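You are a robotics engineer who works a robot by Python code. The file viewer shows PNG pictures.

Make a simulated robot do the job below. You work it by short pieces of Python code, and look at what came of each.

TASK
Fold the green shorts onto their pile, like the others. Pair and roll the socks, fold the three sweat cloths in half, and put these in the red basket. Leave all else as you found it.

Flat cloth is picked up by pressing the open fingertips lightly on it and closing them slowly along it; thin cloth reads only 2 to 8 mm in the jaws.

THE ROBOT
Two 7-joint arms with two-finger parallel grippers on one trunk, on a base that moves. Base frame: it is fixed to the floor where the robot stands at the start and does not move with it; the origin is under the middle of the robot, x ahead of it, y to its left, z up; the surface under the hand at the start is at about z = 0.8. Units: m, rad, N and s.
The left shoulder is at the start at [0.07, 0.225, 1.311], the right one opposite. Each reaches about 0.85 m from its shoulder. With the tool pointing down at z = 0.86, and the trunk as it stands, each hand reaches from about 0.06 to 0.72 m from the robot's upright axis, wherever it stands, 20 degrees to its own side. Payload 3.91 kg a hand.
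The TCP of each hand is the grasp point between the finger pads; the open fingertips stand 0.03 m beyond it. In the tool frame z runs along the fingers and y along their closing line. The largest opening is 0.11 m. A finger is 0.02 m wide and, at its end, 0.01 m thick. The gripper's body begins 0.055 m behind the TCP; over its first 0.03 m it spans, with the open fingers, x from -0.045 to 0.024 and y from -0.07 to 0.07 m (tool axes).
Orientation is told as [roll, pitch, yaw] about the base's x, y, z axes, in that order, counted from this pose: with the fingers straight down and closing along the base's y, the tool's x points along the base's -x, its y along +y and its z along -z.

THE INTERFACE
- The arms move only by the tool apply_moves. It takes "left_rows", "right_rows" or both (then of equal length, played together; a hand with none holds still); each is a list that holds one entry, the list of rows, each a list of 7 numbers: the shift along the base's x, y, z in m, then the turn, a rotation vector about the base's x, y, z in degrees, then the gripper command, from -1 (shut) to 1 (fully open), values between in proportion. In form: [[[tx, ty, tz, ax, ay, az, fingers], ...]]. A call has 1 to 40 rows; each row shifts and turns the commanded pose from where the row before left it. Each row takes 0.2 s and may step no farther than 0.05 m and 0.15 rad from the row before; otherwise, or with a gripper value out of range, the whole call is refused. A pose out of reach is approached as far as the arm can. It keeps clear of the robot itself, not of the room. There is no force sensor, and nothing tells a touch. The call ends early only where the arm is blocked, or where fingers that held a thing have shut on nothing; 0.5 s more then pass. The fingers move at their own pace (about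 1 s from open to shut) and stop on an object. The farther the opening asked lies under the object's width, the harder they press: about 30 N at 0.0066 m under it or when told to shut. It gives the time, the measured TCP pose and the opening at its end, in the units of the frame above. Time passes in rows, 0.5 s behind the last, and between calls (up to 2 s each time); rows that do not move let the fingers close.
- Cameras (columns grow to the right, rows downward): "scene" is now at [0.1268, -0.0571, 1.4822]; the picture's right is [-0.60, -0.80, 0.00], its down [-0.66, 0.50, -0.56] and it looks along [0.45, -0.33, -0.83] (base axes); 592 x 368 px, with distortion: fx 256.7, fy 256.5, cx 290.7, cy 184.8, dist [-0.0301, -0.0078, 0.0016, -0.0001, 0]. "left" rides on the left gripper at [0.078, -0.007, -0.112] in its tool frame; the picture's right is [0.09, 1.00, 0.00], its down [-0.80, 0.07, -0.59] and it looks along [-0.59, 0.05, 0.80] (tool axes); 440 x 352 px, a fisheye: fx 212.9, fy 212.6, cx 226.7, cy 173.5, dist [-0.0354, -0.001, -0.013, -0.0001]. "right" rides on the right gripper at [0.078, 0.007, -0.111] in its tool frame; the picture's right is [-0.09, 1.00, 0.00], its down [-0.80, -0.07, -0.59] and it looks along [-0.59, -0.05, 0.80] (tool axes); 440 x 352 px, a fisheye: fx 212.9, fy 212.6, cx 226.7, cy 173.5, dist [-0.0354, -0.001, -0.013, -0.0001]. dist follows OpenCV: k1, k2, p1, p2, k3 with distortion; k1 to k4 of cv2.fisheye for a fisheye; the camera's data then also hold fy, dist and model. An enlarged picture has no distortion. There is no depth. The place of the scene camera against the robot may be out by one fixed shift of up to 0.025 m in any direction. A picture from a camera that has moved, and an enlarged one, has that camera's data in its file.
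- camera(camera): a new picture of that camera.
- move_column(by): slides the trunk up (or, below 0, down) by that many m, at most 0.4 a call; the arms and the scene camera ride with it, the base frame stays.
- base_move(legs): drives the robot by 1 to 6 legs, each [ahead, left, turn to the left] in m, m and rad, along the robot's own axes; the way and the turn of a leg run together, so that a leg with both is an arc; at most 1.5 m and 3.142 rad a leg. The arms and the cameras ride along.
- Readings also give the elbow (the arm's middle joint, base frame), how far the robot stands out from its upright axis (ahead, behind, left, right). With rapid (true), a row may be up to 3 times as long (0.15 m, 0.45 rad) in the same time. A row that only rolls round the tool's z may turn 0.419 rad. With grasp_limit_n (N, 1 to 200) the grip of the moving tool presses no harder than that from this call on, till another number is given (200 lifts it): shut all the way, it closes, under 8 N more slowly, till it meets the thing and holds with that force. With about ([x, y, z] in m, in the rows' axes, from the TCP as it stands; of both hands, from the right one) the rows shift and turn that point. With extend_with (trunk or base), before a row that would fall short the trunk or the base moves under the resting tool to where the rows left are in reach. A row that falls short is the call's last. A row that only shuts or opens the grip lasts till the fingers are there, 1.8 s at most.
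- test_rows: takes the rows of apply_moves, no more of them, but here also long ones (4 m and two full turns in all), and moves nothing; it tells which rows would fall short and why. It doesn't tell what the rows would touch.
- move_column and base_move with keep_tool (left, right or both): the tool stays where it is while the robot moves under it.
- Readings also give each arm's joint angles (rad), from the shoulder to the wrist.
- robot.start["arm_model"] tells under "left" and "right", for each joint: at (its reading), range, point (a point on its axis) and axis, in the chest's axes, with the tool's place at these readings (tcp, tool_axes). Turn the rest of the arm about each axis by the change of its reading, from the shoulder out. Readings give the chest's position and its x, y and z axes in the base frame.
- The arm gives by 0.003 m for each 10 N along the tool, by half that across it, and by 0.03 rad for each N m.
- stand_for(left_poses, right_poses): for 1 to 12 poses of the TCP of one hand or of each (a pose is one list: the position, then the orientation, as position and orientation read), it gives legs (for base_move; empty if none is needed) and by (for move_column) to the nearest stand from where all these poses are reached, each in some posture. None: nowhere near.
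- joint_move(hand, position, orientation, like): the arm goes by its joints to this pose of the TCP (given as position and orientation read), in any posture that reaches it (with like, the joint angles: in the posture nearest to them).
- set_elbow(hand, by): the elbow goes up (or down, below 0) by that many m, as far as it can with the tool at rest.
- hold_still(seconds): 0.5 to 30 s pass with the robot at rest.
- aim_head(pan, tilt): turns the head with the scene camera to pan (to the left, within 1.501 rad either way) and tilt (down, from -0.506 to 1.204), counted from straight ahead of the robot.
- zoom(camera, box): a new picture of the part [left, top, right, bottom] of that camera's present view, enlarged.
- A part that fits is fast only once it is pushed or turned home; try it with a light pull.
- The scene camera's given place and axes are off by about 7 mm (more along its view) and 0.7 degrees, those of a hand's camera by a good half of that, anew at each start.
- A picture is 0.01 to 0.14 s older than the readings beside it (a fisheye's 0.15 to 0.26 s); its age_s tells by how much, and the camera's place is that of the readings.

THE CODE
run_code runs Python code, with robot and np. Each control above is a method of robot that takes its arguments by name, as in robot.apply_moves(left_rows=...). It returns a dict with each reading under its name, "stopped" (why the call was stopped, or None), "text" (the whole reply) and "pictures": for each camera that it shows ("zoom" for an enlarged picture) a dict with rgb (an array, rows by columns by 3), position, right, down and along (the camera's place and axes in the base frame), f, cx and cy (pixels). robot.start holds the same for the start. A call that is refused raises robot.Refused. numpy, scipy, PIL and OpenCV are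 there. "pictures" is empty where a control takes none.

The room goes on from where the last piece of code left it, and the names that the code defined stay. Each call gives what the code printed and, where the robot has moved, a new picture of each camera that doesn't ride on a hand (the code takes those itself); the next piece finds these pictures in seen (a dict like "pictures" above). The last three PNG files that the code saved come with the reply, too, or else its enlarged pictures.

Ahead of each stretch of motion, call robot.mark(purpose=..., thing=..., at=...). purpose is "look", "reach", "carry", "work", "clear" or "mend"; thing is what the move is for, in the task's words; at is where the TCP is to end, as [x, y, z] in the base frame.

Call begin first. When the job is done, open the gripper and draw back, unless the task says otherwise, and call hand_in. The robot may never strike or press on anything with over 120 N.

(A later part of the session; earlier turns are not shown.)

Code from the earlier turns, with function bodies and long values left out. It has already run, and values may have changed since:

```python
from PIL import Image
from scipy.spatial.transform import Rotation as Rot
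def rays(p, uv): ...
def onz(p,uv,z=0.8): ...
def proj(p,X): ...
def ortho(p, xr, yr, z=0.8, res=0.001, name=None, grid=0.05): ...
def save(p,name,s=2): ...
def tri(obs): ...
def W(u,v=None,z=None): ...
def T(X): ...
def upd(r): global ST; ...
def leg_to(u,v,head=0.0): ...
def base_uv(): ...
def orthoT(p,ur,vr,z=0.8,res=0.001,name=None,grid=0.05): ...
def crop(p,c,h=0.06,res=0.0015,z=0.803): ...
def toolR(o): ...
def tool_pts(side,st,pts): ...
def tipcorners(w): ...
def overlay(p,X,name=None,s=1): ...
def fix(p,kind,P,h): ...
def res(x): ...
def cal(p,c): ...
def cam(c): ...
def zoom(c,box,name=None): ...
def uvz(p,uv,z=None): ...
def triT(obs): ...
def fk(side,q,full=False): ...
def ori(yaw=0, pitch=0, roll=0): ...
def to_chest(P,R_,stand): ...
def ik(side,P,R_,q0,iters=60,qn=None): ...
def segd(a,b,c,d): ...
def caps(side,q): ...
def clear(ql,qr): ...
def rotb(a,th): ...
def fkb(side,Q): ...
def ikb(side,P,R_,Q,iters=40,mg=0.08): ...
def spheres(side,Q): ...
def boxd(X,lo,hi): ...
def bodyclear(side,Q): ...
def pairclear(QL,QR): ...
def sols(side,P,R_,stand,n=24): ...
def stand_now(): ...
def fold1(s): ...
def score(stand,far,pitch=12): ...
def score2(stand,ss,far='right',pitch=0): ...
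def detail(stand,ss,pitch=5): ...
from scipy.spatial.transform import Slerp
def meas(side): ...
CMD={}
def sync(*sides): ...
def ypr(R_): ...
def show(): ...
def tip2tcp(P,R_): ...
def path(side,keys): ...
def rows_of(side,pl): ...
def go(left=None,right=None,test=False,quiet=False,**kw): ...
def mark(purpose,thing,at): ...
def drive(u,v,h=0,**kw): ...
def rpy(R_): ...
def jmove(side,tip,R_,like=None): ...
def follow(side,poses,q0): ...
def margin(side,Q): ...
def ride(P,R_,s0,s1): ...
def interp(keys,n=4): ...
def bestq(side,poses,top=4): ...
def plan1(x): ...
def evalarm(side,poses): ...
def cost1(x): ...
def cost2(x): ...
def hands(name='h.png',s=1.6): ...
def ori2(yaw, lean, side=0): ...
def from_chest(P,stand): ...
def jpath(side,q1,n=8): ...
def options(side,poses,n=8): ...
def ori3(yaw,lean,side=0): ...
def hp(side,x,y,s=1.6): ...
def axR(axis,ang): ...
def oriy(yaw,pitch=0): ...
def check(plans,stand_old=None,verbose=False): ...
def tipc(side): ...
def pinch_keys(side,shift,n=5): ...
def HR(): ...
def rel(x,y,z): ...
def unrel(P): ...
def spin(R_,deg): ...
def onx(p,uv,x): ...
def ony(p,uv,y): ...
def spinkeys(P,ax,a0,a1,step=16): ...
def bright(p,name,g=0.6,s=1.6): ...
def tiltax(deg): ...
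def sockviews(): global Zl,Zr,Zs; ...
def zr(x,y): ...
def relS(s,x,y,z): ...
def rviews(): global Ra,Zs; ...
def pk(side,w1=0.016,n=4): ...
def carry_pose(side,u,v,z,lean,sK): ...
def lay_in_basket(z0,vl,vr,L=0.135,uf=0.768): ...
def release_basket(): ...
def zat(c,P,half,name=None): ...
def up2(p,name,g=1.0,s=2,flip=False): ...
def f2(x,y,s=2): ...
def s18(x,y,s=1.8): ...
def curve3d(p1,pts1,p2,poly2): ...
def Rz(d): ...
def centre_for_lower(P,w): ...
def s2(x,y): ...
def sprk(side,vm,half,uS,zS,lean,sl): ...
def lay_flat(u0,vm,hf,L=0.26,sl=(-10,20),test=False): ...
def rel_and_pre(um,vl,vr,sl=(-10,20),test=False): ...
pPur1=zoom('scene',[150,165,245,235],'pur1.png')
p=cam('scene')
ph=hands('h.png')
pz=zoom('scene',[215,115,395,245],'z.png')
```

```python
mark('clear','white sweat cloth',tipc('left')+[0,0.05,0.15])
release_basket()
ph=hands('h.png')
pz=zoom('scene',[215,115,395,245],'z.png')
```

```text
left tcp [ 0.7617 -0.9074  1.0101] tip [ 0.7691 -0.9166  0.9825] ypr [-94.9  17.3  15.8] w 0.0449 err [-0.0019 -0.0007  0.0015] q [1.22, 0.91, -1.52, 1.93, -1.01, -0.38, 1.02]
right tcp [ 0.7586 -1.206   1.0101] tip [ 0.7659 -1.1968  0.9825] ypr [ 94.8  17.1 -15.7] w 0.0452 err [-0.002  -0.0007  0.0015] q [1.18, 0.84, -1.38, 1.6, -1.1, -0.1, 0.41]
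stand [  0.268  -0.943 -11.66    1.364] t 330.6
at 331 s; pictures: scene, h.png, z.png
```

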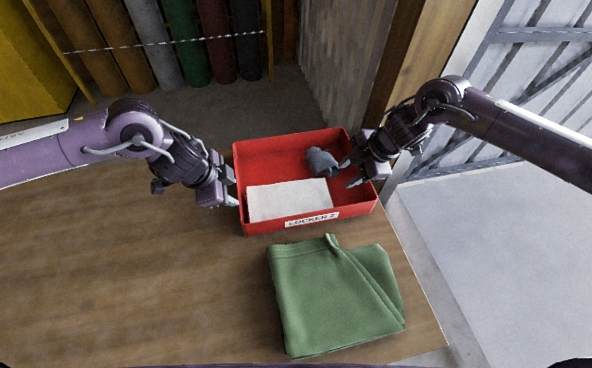

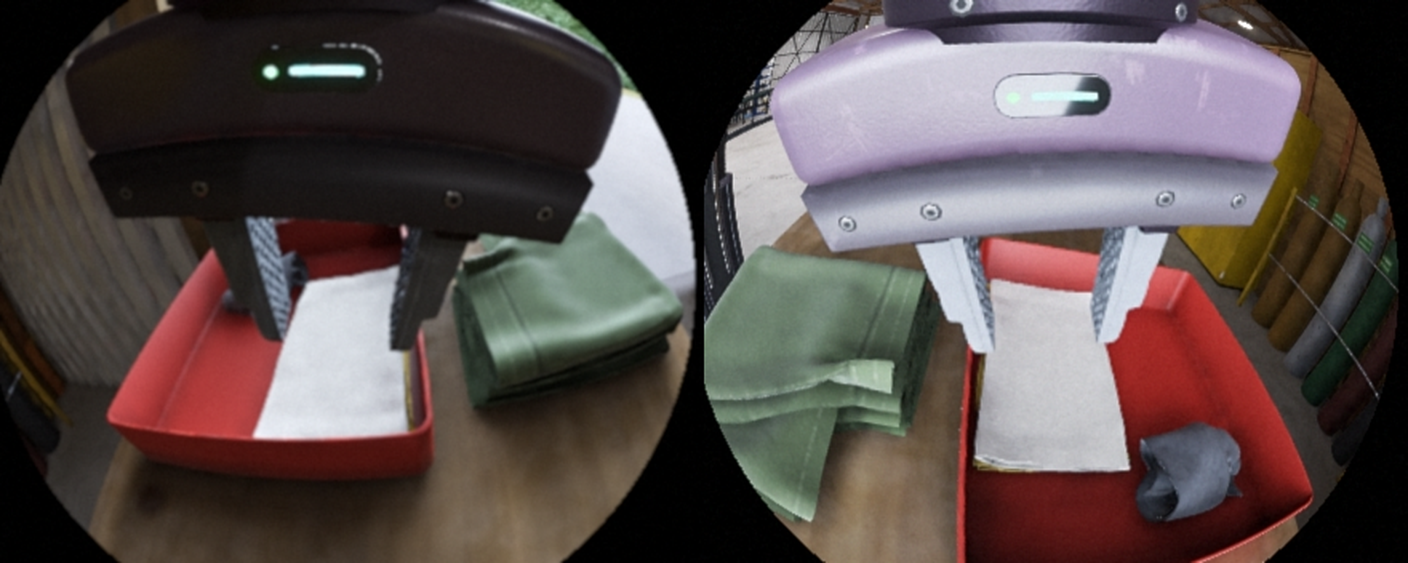

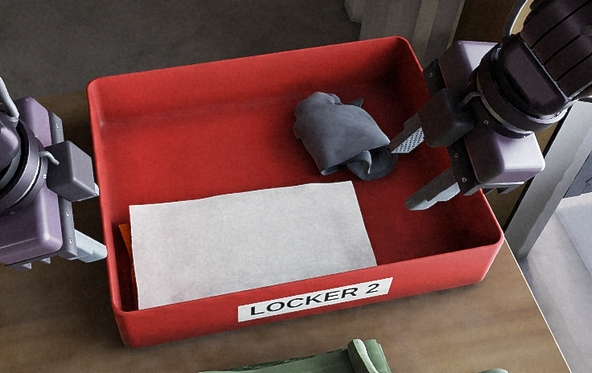

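```python
print(uvz(pPur1,(248,290),0.815),uvz(pPur1,(448,158),0.803),uvz(pPur1,(113,302),0.805))
mark('reach','purple sweat cloth',[0.76,0.0,0.98])
drive(0.275,0.04,4)
ph=hands('h.png')
p=cam('scene'); bright(p,'s.png',0.9,2)
pPur2=zat('scene',[0.89,0.22,0.82],48)
```

```text
[[0.803  0.2376 0.815 ]] [[0.8985 0.1397 0.803 ]] [[0.8017 0.3163 0.805 ]]
left tcp [0.7313 0.2272 1.0099] tip [0.741  0.2205 0.9823] ypr [-78.3  17.2  15.7] w 0.0449 err [0. 0. 0.] q [1.22, 0.91, -1.52, 1.93, -1.01, -0.38, 1.02]
right tcp [ 0.8136 -0.0595  1.0096] tip [ 0.818  -0.0485  0.982 ] ypr [111.4  17.4 -15.6] w 0.0452 err [0. 0. 0.] q [1.18, 0.84, -1.37, 1.6, -1.1, -0.1, 0.41]
stand [0.265 0.054 5.013 1.364] t 336.3
at 336 s; pictures: scene, h.png, s.png
```

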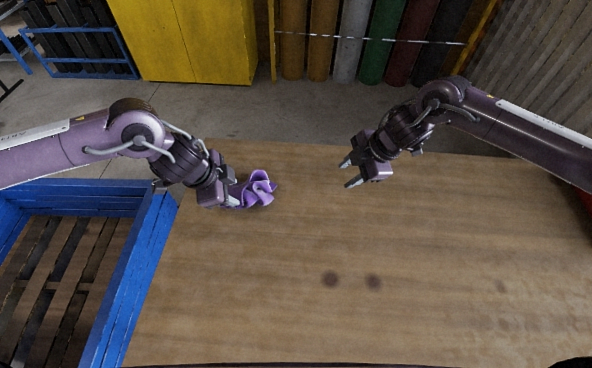

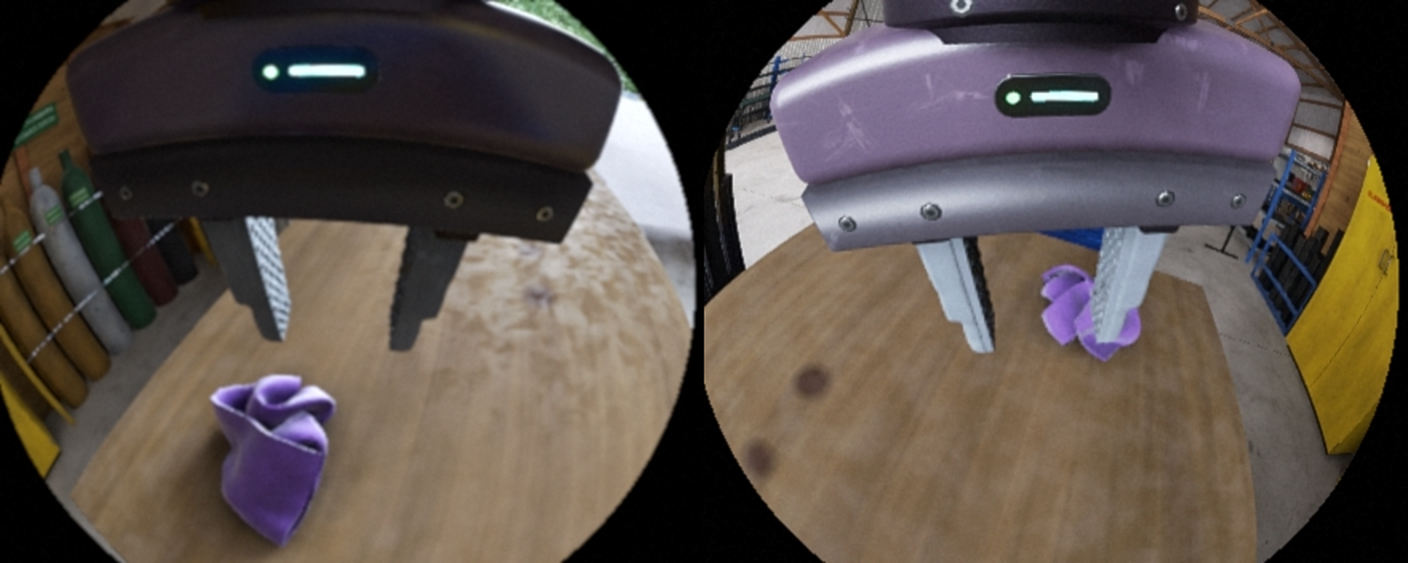

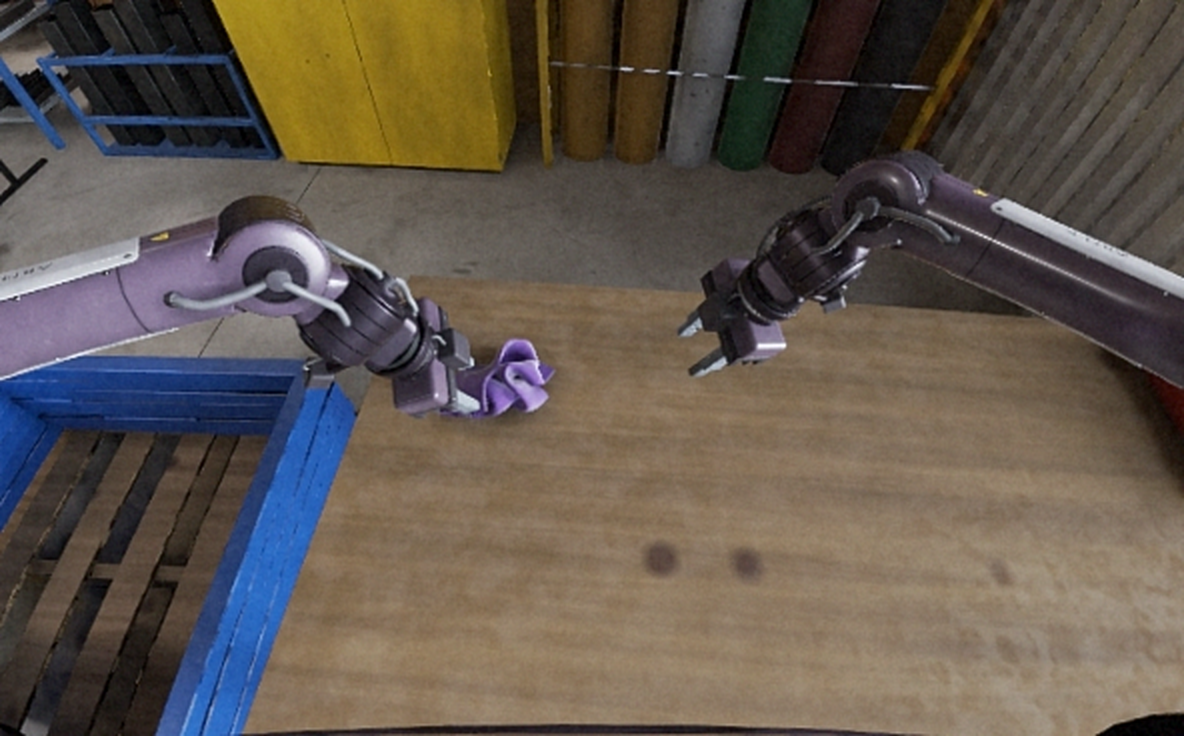

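```python
c=[0.85,0.235,0.82]
zl=zat('left',c,60); zr=zat('right',c,45); zs=zat('scene',c,42)
up2(zl,'zl.png',0.8,2,True); up2(zr,'zr.png',0.9,2,True); up2(zs,'zs.png',0.8,2)
print(zl['rgb'].shape,zr['rgb'].shape,zs['rgb'].shape)
```

```text
(440, 440, 3) (440, 440, 3) (373, 592, 3)
at 336 s; pictures: zl.png, zr.png, zs.png
```

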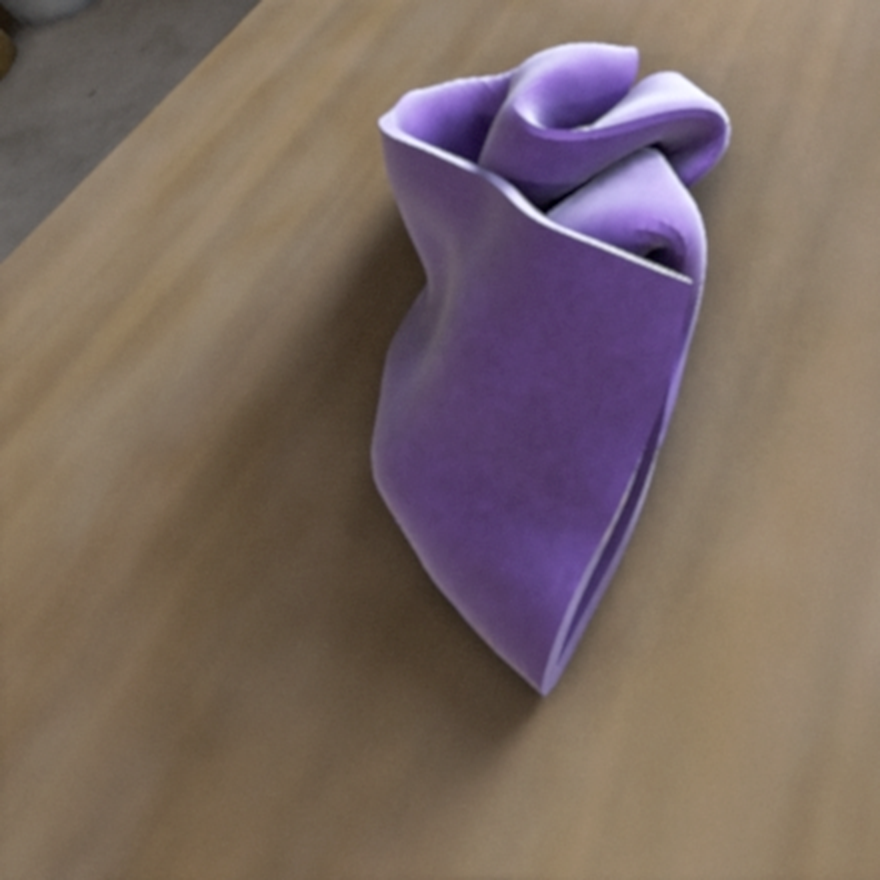

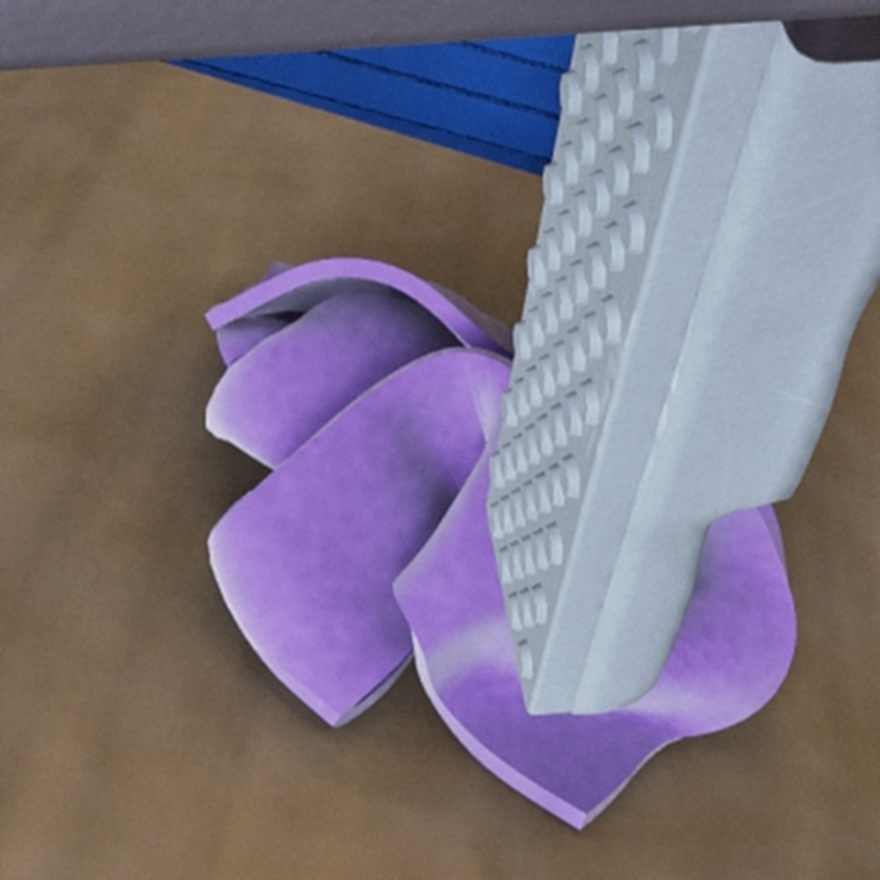

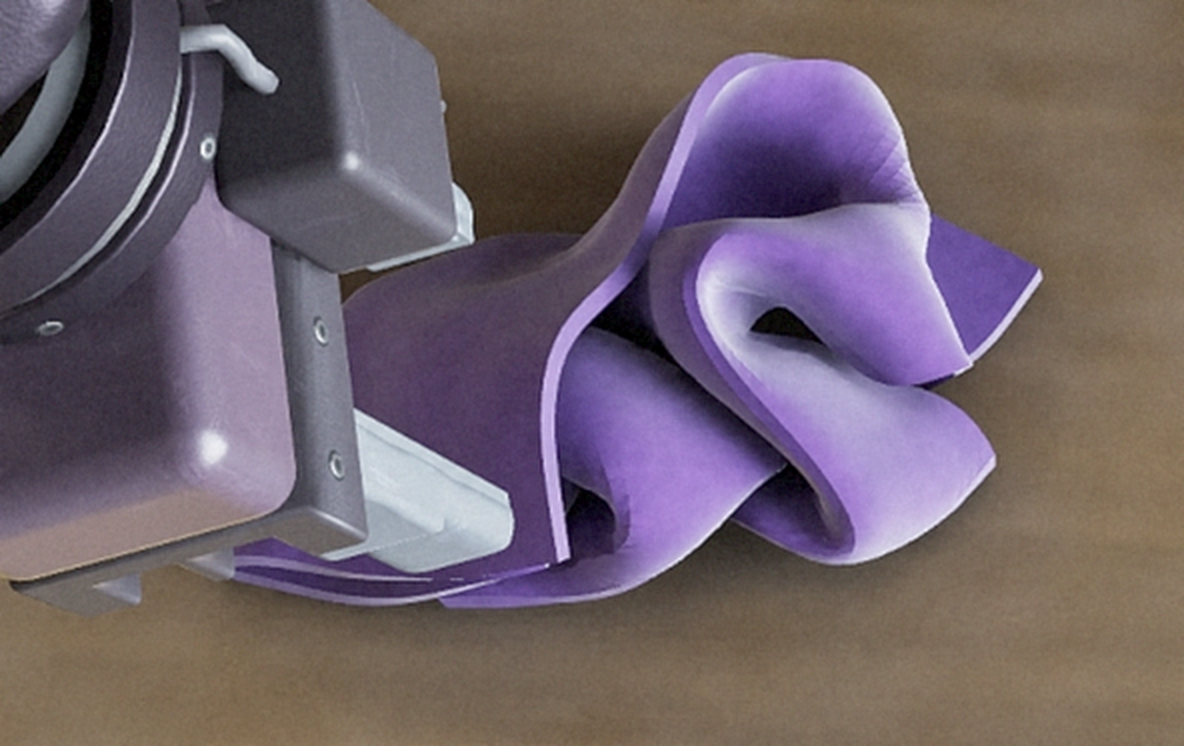

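```python
def S2(x,y): return ((x+.5)/2-.5,(y+.5)/2-.5)
cA=triT([(zl,f2(692,282)),(zr,f2(209,320)),(zs,S2(562,561))]); print('corner',cA)
print('fold L',triT([(zl,f2(544,695)),(pPur1,(113,302))]))
print('corner on table',triT([(zr,f2(583,826)),(zs,S2(1040,273)),(pPur1,(448,158))]))
print('fold/corner 2',triT([(zr,f2(336,725)),(zs,S2(994,461)),(pPur1,(428,233))]))
print('fold/corner 3',triT([(zr,f2(394,585)),(zs,S2(970,366)),(zl,f2(637,48))]))
```

```text
corner (array([0.7911, 0.2265, 0.8389]), [0.0019, 0.0012, 0.0023])
fold L (array([0.7976, 0.3112, 0.8149]), [0.0009, 0.0009])
corner on table (array([0.9009, 0.1402, 0.8003]), [0.0004, 0.0004, 0.0006])
fold/corner 2 (array([0.846 , 0.1446, 0.8025]), [0.0001, 0.0004, 0.0004])
fold/corner 3 (array([0.8484, 0.1496, 0.838 ]), [0.0007, 0.0013, 0.0011])
at 336 s; pictures: none, as the robot has not moved
```

```python
e1=curve3d(zr,[f2(*a) for a in [(209,320),(245,300),(280,280),(330,267),(380,272),(430,297),(470,333)]],zl,[f2(*a) for a in [(692,282),(650,265),(600,244),(550,222),(520,200),(490,175),(440,152),(385,128)]])
print(e1.round(3))
e2=curve3d(zl,[f2(*a) for a in [(692,282),(686,330),(672,385),(650,445),(615,515),(580,590),(555,660)]],pPur1,[(248,290),(230,296),(205,302),(180,302),(150,299),(125,299),(113,302)])
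print(e2.round(3))
# under layer front edge
e3=curve3d(zr,[f2(*a) for a in [(208,420),(240,445),(270,468),(222,378)]],zs,[S2(*a) for a in [(445,603),(520,604),(600,595),(650,575),(700,540),(740,503),(783,467)]])
print(e3.round(3))
print(triT([(zl,f2(655,258)),(zs,S2(580,495))]),triT([(zl,f2(655,258)),(zr,f2(292,318))]))
```

```text
[[0.792 0.225 0.839]
 [0.799 0.226 0.846]
 [0.806 0.228 0.853]
 [0.816 0.229 0.86 ]
 [0.827 0.229 0.863]
 [0.84  0.226 0.862]
 [0.851 0.222 0.859]]
[[0.789 0.226 0.843]
 [0.789 0.236 0.836]
 [0.79  0.247 0.829]
 [0.797 0.259 0.814]
 [0.812 0.271 0.785]
 [0.828 0.286 0.754]
 [0.805 0.305 0.802]]
[[0.798 0.228 0.81 ]
 [0.807 0.253 0.788]
 [0.816 0.196 0.824]
 [0.8   0.195 0.845]]
(array([0.8001, 0.2251, 0.8493]), [0.0, 0.0]) (array([0.807 , 0.2238, 0.8449]), [0.0043, 0.0043])
at 336 s; pictures: none, as the robot has not moved
```

```python
nz=lambda a:np.array(a,float)/np.linalg.norm(a)
A=np.array([0.791,0.2262,0.8395]); E1=nz([0.036,0.004,0.026]); E2=nz([0.02,0.88,-0.46]); N=nz(np.cross(E1,E2)); print(N,E1@E2)
a=nz(nz(0.55*E1+E2)-0.33*N); y=nz(-(N-(N@a)*a)); x=np.cross(y,a); RA=np.stack([x,y,a],1); print(RA.round(2))
gA=A+0.019*nz(0.8*E1+E2); pre=gA-0.05*a
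print('grip',gA,'pre',pre)
# lowest points of the gripper body
for tip in (gA,):
    c=np.array([[xx,yy,zz] for xx in(-0.045,0.024) for yy in(-0.07,0.07) for zz in(-0.085,-0.115)]); print((tip+c@RA.T).round(3))
s0=tuple(stand_now())
RLw=ori(-25,72)
hang=np.array([0.78,0.04,1.21]); Rh=Rz(5)@ori3(90,35,25)
o=check({'right':[([0.76,0.08,0.93],Slerp([0,1],Rot.from_matrix([CMD['right'][1],RA]))(0.7).as_matrix(),s0),(pre,RA,s0),(gA,RA,s0),(gA+[0,-0.02,0.12],RA,s0),(hang,Rh,s0)],
       'left':[([0.66,0.30,1.02],ori3(-55,45,-15),s0),([0.62,0.32,1.03],RLw,s0),([0.62,0.32,1.03],RLw,s0),([0.62,0.32,1.03],RLw,s0),([0.63,0.12,1.0],ori(-10,80),s0)]},verbose=True)
```

```text
[-0.5669  0.3917  0.7247] -0.17433419412019488
[[ 0.7   0.4   0.6 ]
 [-0.24 -0.65  0.72]
 [ 0.68 -0.65 -0.36]]
grip [0.8018 0.2418 0.8396] pre [0.7721 0.2058 0.8573]
[[0.692 0.237 0.885]
 [0.674 0.215 0.895]
 [0.748 0.146 0.794]
 [0.73  0.124 0.805]
 [0.74  0.22  0.931]
 [0.722 0.199 0.942]
 [0.796 0.129 0.841]
 [0.778 0.108 0.851]]
   right err 0.000 margin 0.05 body 0.040 [ 1.2   0.78 -0.87  2.11 -1.42 -0.37  0.97]
[[ 1.17  0.83 -1.38  1.58 -1.09 -0.09  0.4 ]
 [ 0.89  0.8  -1.77  1.85  0.16 -0.5  -0.89]
 [ 0.77  0.3  -1.92  1.21  0.54 -0.2  -1.28]
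 [ 0.74  0.12 -1.88  0.93  0.48 -0.12 -1.21]
 [ 0.95  0.41 -1.84  1.5   0.36 -0.36 -1.24]
 [ 1.2   0.78 -0.87  2.11 -1.42 -0.37  0.97]]
   left err 0.000 margin 0.03 body 0.074 [ 0.27  0.62 -1.81  2.    1.44 -0.28  0.25]
[[ 1.22  0.9  -1.53  1.91 -1.01 -0.37  1.01]
 [ 0.91  1.59 -1.67  2.39 -0.06 -0.48  0.59]
 [ 0.68  1.62 -1.98  2.26  0.78  0.08  0.87]
 [ 0.68  1.62 -1.98  2.26  0.78  0.08  0.87]
 [ 0.68  1.62 -1.98  2.26  0.78  0.08  0.87]
 [ 0.27  0.62 -1.81  2.    1.44 -0.28  0.25]]
 pair 0.133
at 336 s; pictures: none, as the robot has not moved
```

```python
a=nz(nz(0.35*E1+E2)-0.30*N); y=nz(-(N-(N@a)*a)); x=np.cross(y,a); RA=np.stack([x,y,a],1); print(RA.round(2))
gA=A+0.018*nz(0.6*E1+E2); pre=gA-0.052*a
c=np.array([[xx,yy,zz] for xx in(-0.045,0.024) for yy in(-0.07,0.07) for zz in(-0.085,-0.115)]); print(gA,pre,(gA+c@RA.T)[:,2].min())
Rmid=Slerp([0,1],Rot.from_matrix([CMD['right'][1],RA]))(0.7).as_matrix()
wl=np.array([0.63,0.30,1.03]); RLw=ori(-20,75)
kR=[(8,[0.775,0.11,0.925],Rmid,0.034),(6,pre,RA,0.028)]
kL=[(6,[0.68,0.29,1.01],ori3(-55,45,-15),None),(8,wl,RLw,0.036)]
print(go(left=kL,right=kR,test=True))
o=check({'right':[(k[1],k[2],s0) for k in kR]+[(gA,RA,s0)],'left':[(k[1],k[2],s0) for k in kL]+[(wl,RLw,s0)]},verbose=True)
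```

```text
[[ 0.77  0.46  0.45]
 [-0.07 -0.64  0.77]
 [ 0.64 -0.62 -0.46]]
[0.7995 0.242  0.8376] [0.7759 0.2021 0.8613] 0.80427262691869
left_rows 14 max step 0.022 m 0.107 rad
right_rows 14 max step 0.025 m 0.145 rad
every row is in reach
True
   right err 0.000 margin 0.57 body 0.046 [ 0.83  0.17 -1.86  0.99  0.25 -0.02 -1.22]
[[ 1.17  0.83 -1.38  1.58 -1.09 -0.09  0.4 ]
 [ 0.95  0.71 -1.71  1.74 -0.08 -0.39 -0.81]
 [ 0.87  0.37 -1.88  1.28  0.27 -0.11 -1.26]
 [ 0.83  0.17 -1.86  0.99  0.25 -0.02 -1.22]]
   left err 0.000 margin 0.18 body 0.127 [ 0.58  1.47 -1.95  2.25  0.96 -0.03  0.8 ]
[[ 1.22  0.9  -1.53  1.91 -1.01 -0.37  1.01]
 [ 0.92  1.49 -1.65  2.33 -0.08 -0.51  0.62]
 [ 0.58  1.47 -1.95  2.25  0.96 -0.03  0.8 ]
 [ 0.58  1.47 -1.95  2.25  0.96 -0.03  0.8 ]]
 pair 0.144
at 336 s; pictures: scene
```

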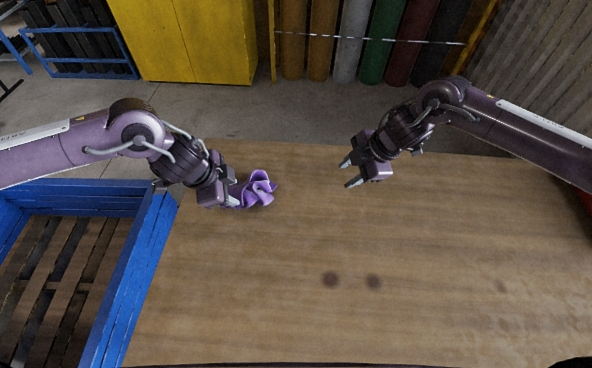

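```python
mark('reach','purple sweat cloth',pre)
go(left=kL,right=kR)
ph=hands('h.png')
zr=zat('right',A,70); up2(zr,'zr.png',0.9,2,True)
zs=zat('scene',A,45); up2(zs,'zs.png',0.8,2)
```

```text
left tcp [0.6039 0.3104 1.0379] tip [0.6311 0.3004 1.0302] ypr [-20.8  75.1   0.8] w 0.037 err [0.0011 0.0004 0.0001] q [0.54, 1.47, -1.92, 2.26, 0.97, -0.03, 0.78]
right tcp [0.7636 0.1794 0.8741] tip [0.7772 0.2024 0.8604] ypr [174.6 -39.7 -53.7] w 0.0271 err [ 0.0013  0.0003 -0.0009] q [0.87, 0.38, -1.87, 1.28, 0.27, -0.11, -1.27]
stand [0.265 0.054 5.013 1.364] t 340.7
at 341 s; pictures: scene, h.png, zr.png, zs.png
```

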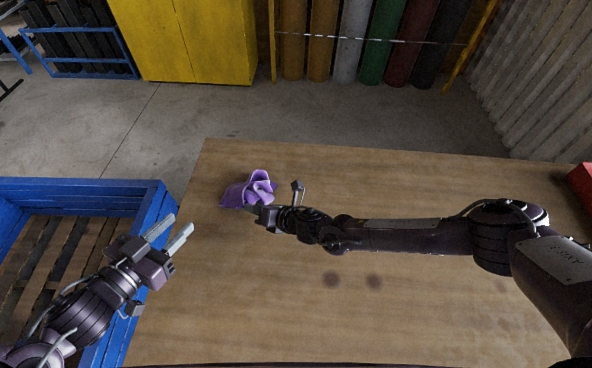

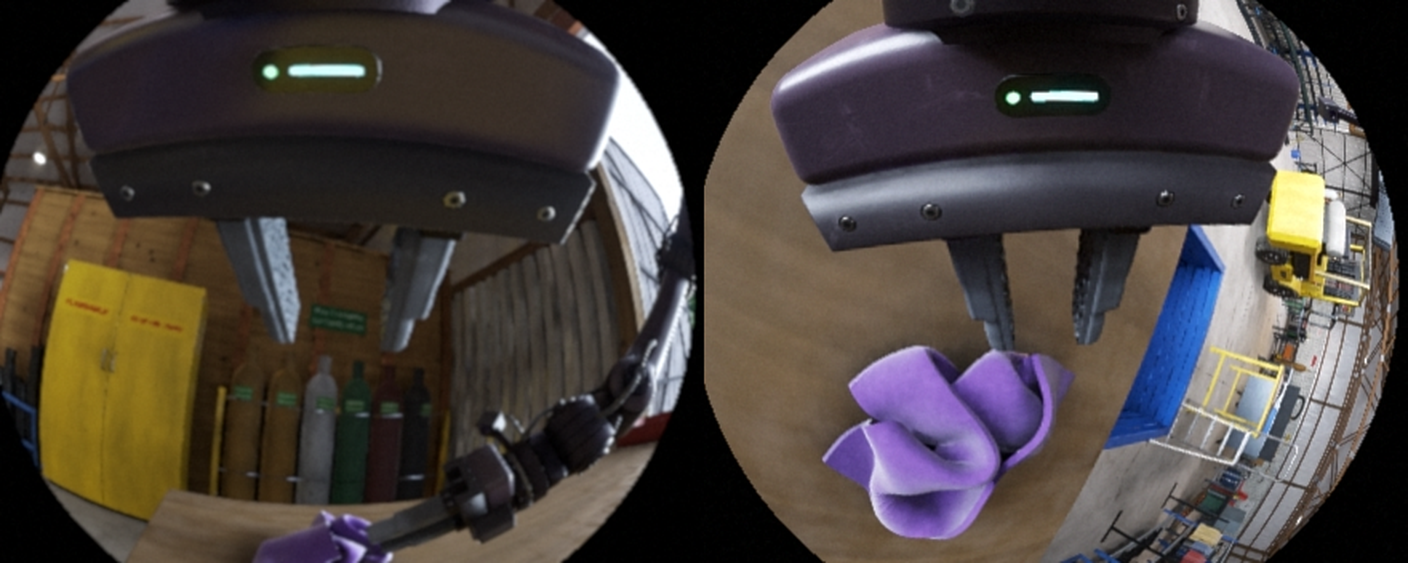

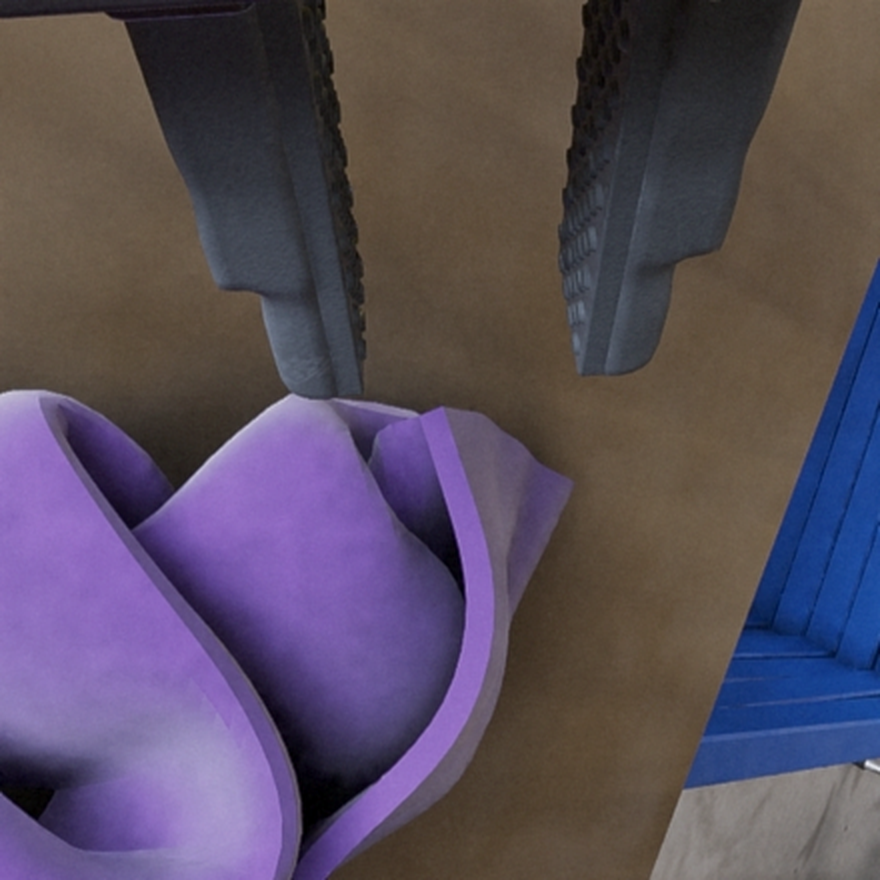

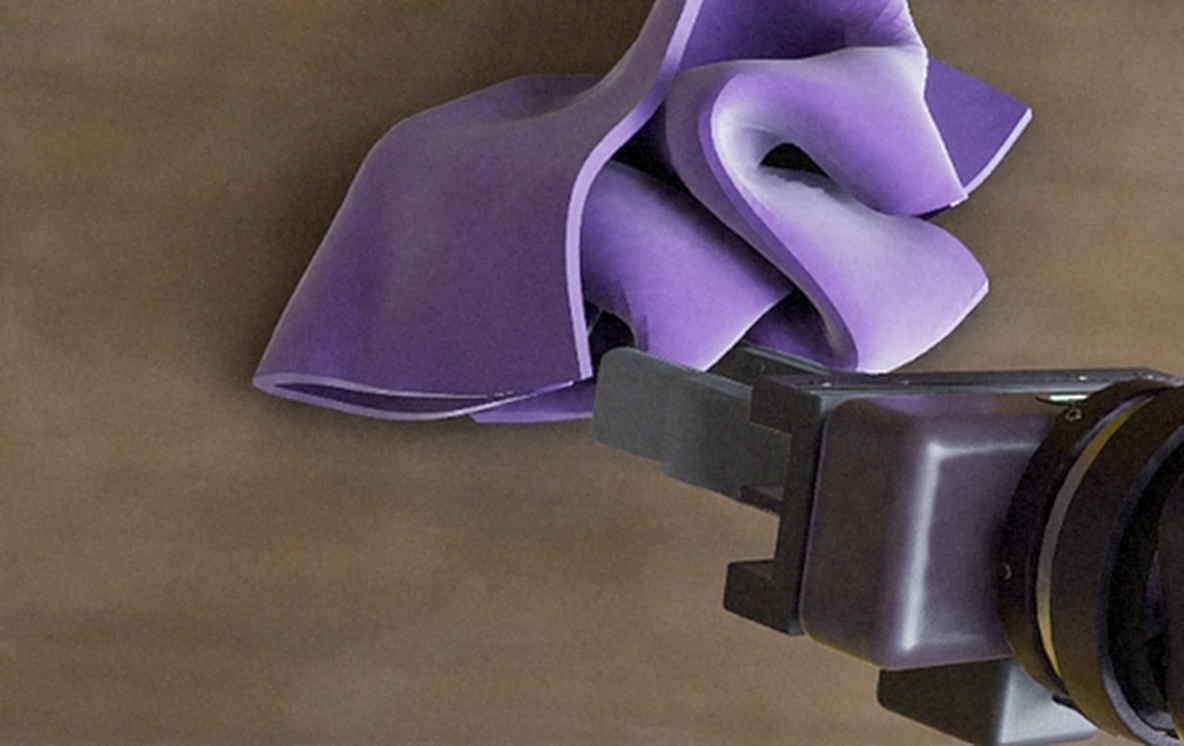

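```python
cA=triT([(zl,f2(692,282)),(zr,f2(433,412)),(zs,S2(585,378))]); print(cA); A2=cA[0]
print('bulge',curve3d(zr,[f2(*q) for q in [(300,400),(340,420),(370,470),(400,525),(440,560)]],zs,[S2(*q) for q in [(720,362),(680,372),(645,345),(635,310),(600,280),(585,240)]]).round(3))
from PIL import ImageDraw
def overlay(pp,name,tip,R_,w,flip=True,g=0.9):
    up2(pp,name,g,2,flip); im=Image.open(name); d=ImageDraw.Draw(im); H,Wd=pp['rgb'].shape[:2]
    for sgn,col in((1,'red'),(-1,'lime')):
        for z0 in (0,):
            c=np.array([[xx,sgn*yy,zz] for xx,yy,zz in[(-.01,w/2,-.02),(-.01,w/2,0),(.01,w/2,0),(.01,w/2,-.02),(.01,w/2+.01,-.02),(.01,w/2+.008,0),(.01,w/2,0),(.01,w/2+.008,0),(-.01,w/2+.008,0),(-.01,w/2,0)]])
            uv=np.array([proj(pp,W(q))[0] for q in tip+c@R_.T])
            if flip: uv=np.array([Wd-1,H-1])-uv
            d.line([tuple((u+.5)*2) for u in uv],fill=col,width=2)
    im.save(name)
g2=A2+0.015*nz(0.35*E1+E2)+0.003*N
print(g2,(g2-tipc('right'))@RA)
overlay(zr,'zr.png',g2,RA,0.02); overlay(zs,'zs.png',g2,RA,0.02,False); overlay(zr,'zr0.png',meas('right')[0]+0.03*RA[:,2],RA,0.027)
```

```text
(array([0.7922, 0.2264, 0.8383]), [0.0021, 0.0023, 0.0028])
bulge [[0.8   0.206 0.83 ]
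 [0.801 0.214 0.832]
 [0.806 0.219 0.837]
 [0.813 0.226 0.841]
 [0.815 0.23  0.848]]
[0.7951 0.2413 0.8366] [-0.004 -0.001  0.05 ]
at 341 s; pictures: zr.png, zs.png, zr0.png
```

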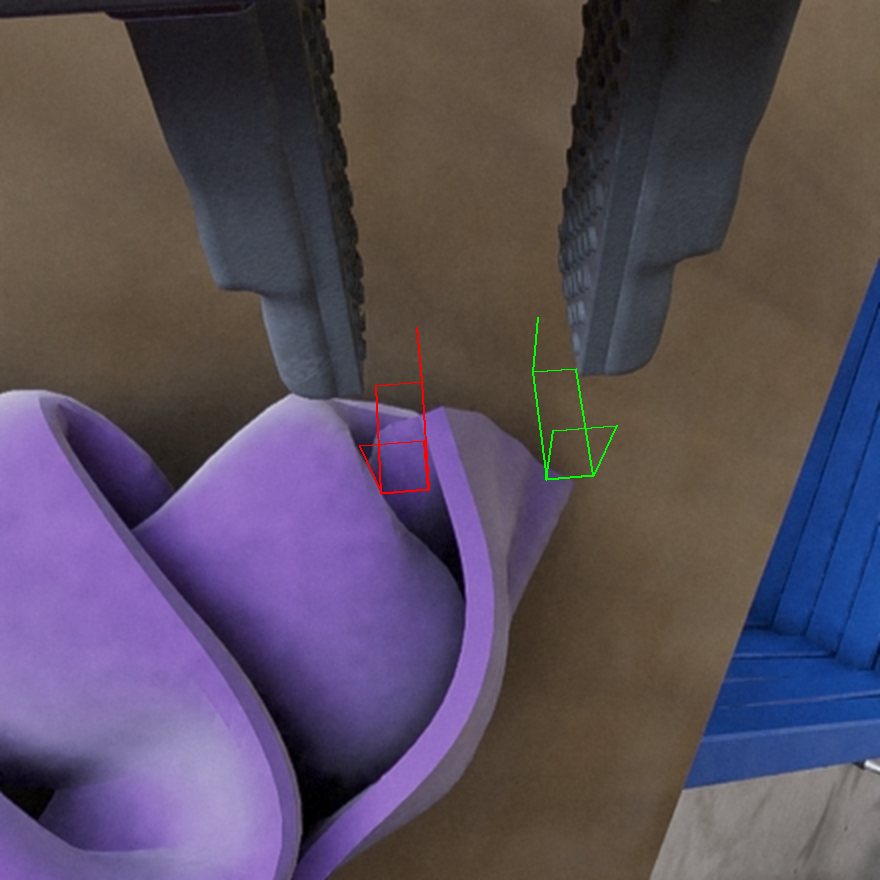

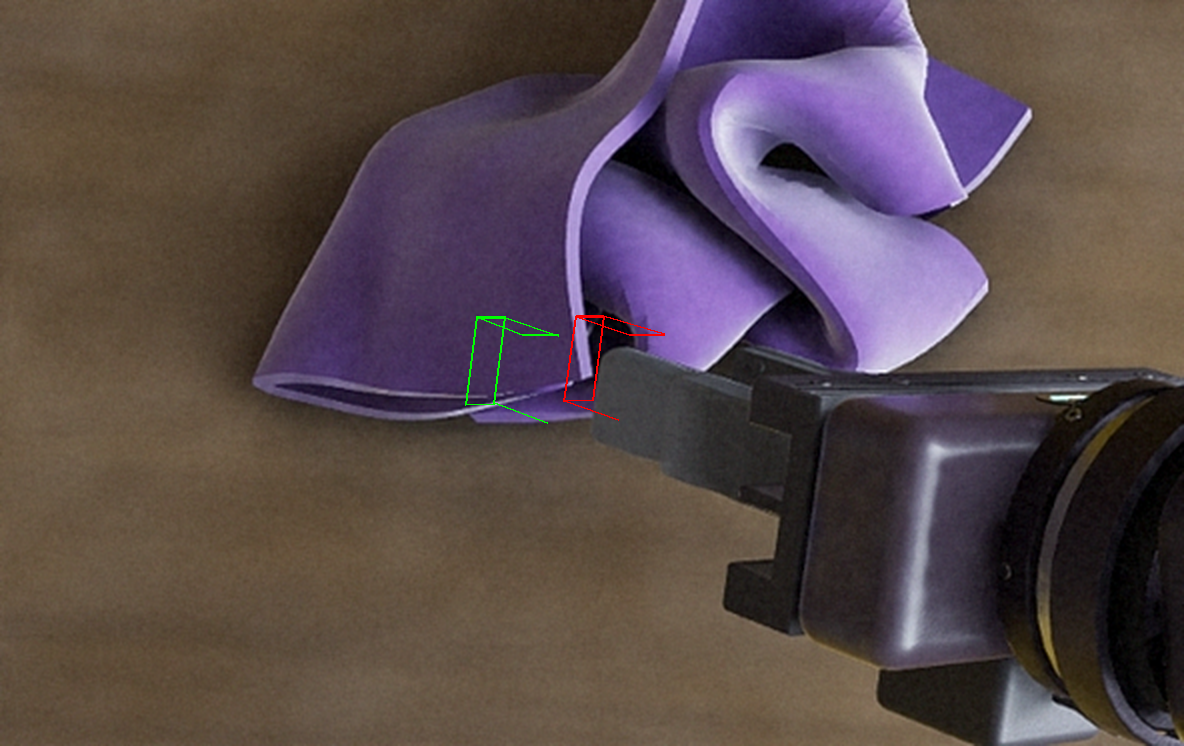

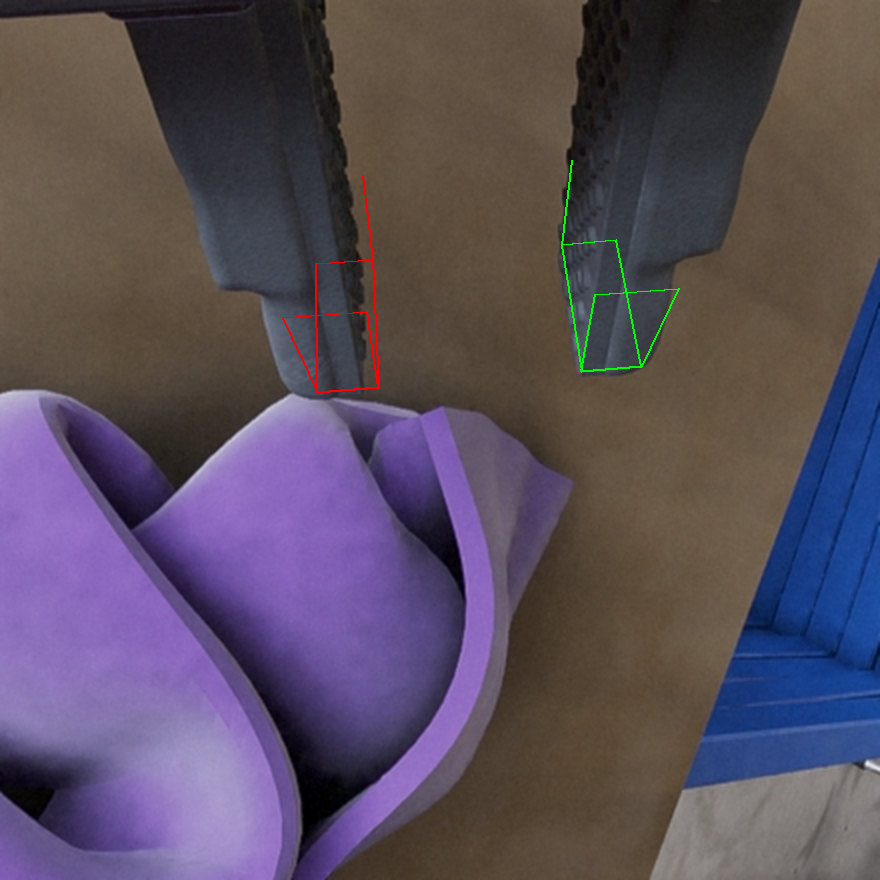

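```python
g3=g2+0.003*a
mark('reach','purple sweat cloth',g3)
go(right=[(1,tipc('right')*0.7+g3*0.3,None,0.02),(3,g3,None,None),(1,None,None,0)])
ph=hands('h.png')
zs=zat('scene',A,45); up2(zs,'zs.png',0.8,2)
```

```text
left tcp [0.604  0.3105 1.0376] tip [0.6313 0.3006 1.0299] ypr [-20.7  75.1   0.7] w 0.037 err [ 0.0013  0.0006 -0.0002] q [0.54, 1.47, -1.92, 2.26, 0.97, -0.03, 0.78]
right tcp [0.784  0.2206 0.8485] tip [0.7975 0.2436 0.8348] ypr [174.8 -39.6 -53.6] w 0.0023 err [ 0.0012 -0.     -0.0004] q [0.82, 0.18, -1.84, 1.0, 0.25, -0.03, -1.24]
stand [0.265 0.054 5.013 1.364] t 342.6
at 343 s; pictures: scene, h.png, zs.png
```

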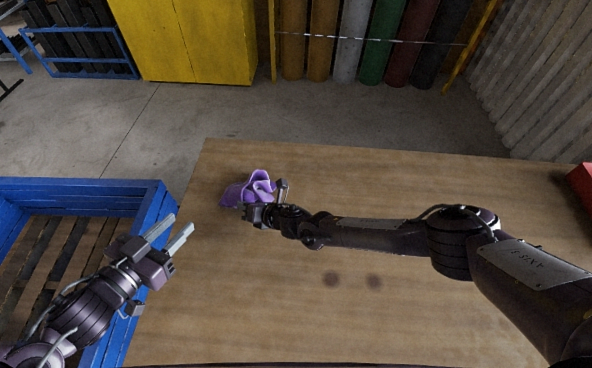

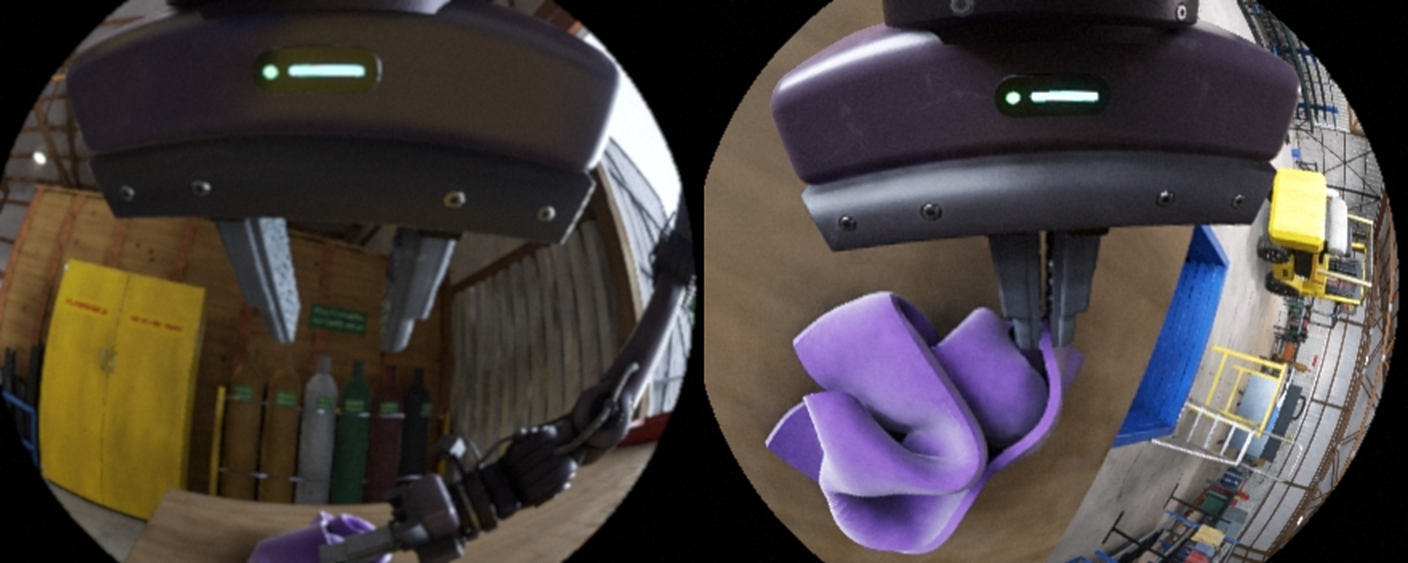

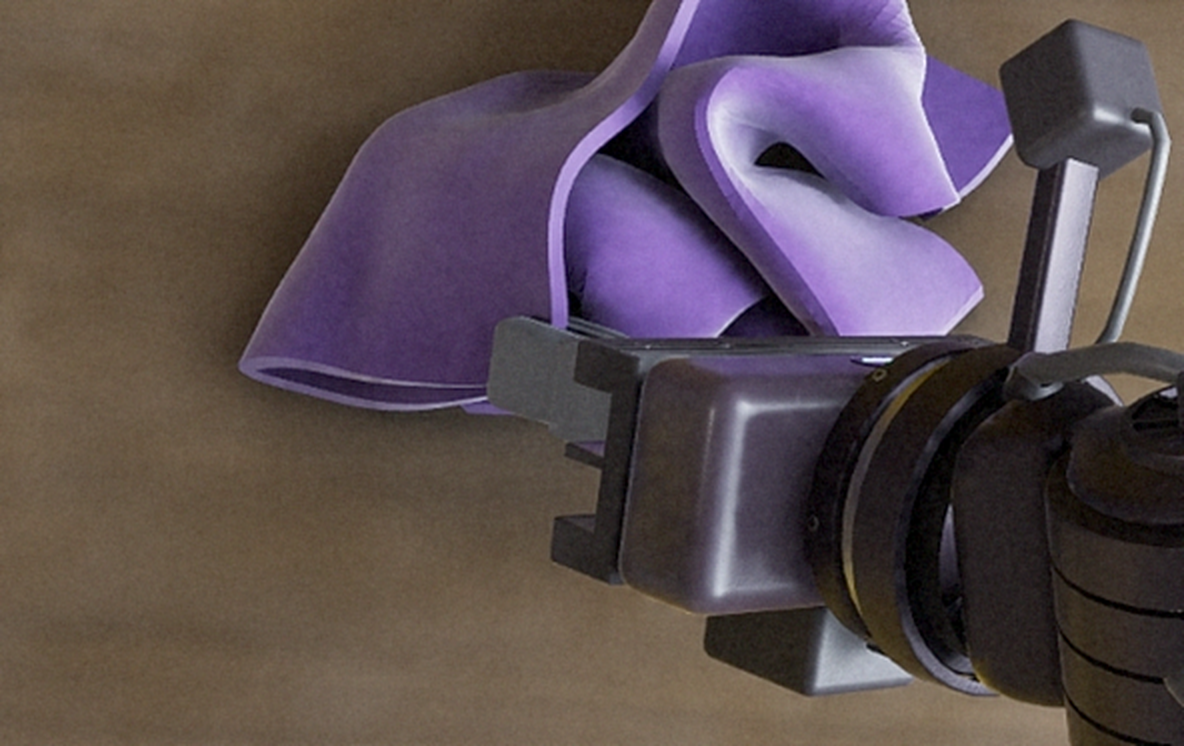

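```python
hang=np.array([0.79,0.07,1.215]); Rh=Rz(5)@ori3(90,30,38)
Rm=Slerp([0,1],Rot.from_matrix([RA,Rh]))(0.5).as_matrix()
kR=[(3,g3+[0.008,-0.005,0.07],None,None),(6,[0.82,0.19,1.08],Rm,None),(6,hang+[0.005,0.012,0],Rh,None),(2,hang,None,None)]
print(go(right=kR,test=True))
o=check({'right':[(k[1],RA if i==0 else (k[2] if k[2] is not None else Rh),s0) for i,k in enumerate(kR)]},verbose=True)
```

```text
right_rows 17 max step 0.037 m 0.134 rad
every row is in reach
True
   right err 0.000 margin 0.28 body 0.045 [ 1.2   0.82 -0.93  1.99 -1.18 -0.13  0.83]
[[ 0.82  0.17 -1.84  0.97  0.24 -0.02 -1.24]
 [ 0.94  0.31 -1.81  1.28  0.15 -0.15 -1.22]
 [ 1.08  0.56 -1.35  1.75 -0.54 -0.43 -0.25]
 [ 1.21  0.78 -0.94  1.96 -1.18 -0.15  0.83]
 [ 1.2   0.82 -0.93  1.99 -1.18 -0.13  0.83]]
at 343 s; pictures: scene
```

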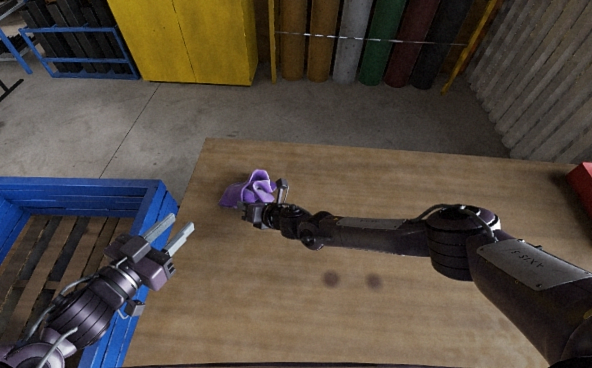

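```python
mark('work','purple sweat cloth',hang)
go(right=kR)
ph=hands('h.png')
cc=[0.79,0.07,1.03]
zs=zat('scene',cc,130); up2(zs,'zs.png',0.8,2)
zl=zat('left',cc,120); up2(zl,'zl.png',0.8,2,True)
```

```text
left tcp [0.6039 0.3101 1.0378] tip [0.6312 0.3002 1.0301] ypr [-20.8  75.1   0.9] w 0.037 err [0.0012 0.0002 0.    ] q [0.54, 1.46, -1.92, 2.26, 0.97, -0.03, 0.78]
right tcp [0.7811 0.051  1.2353] tip [0.7912 0.0704 1.2148] ypr [116.5  32.1 -36.2] w 0.0023 err [ 0.0013  0.0004 -0.0002] q [1.23, 0.84, -0.96, 2.0, -1.16, -0.12, 0.84]
stand [0.265 0.054 5.013 1.365] t 346.5
at 349 s; pictures: scene, h.png, zs.png, zl.png
```

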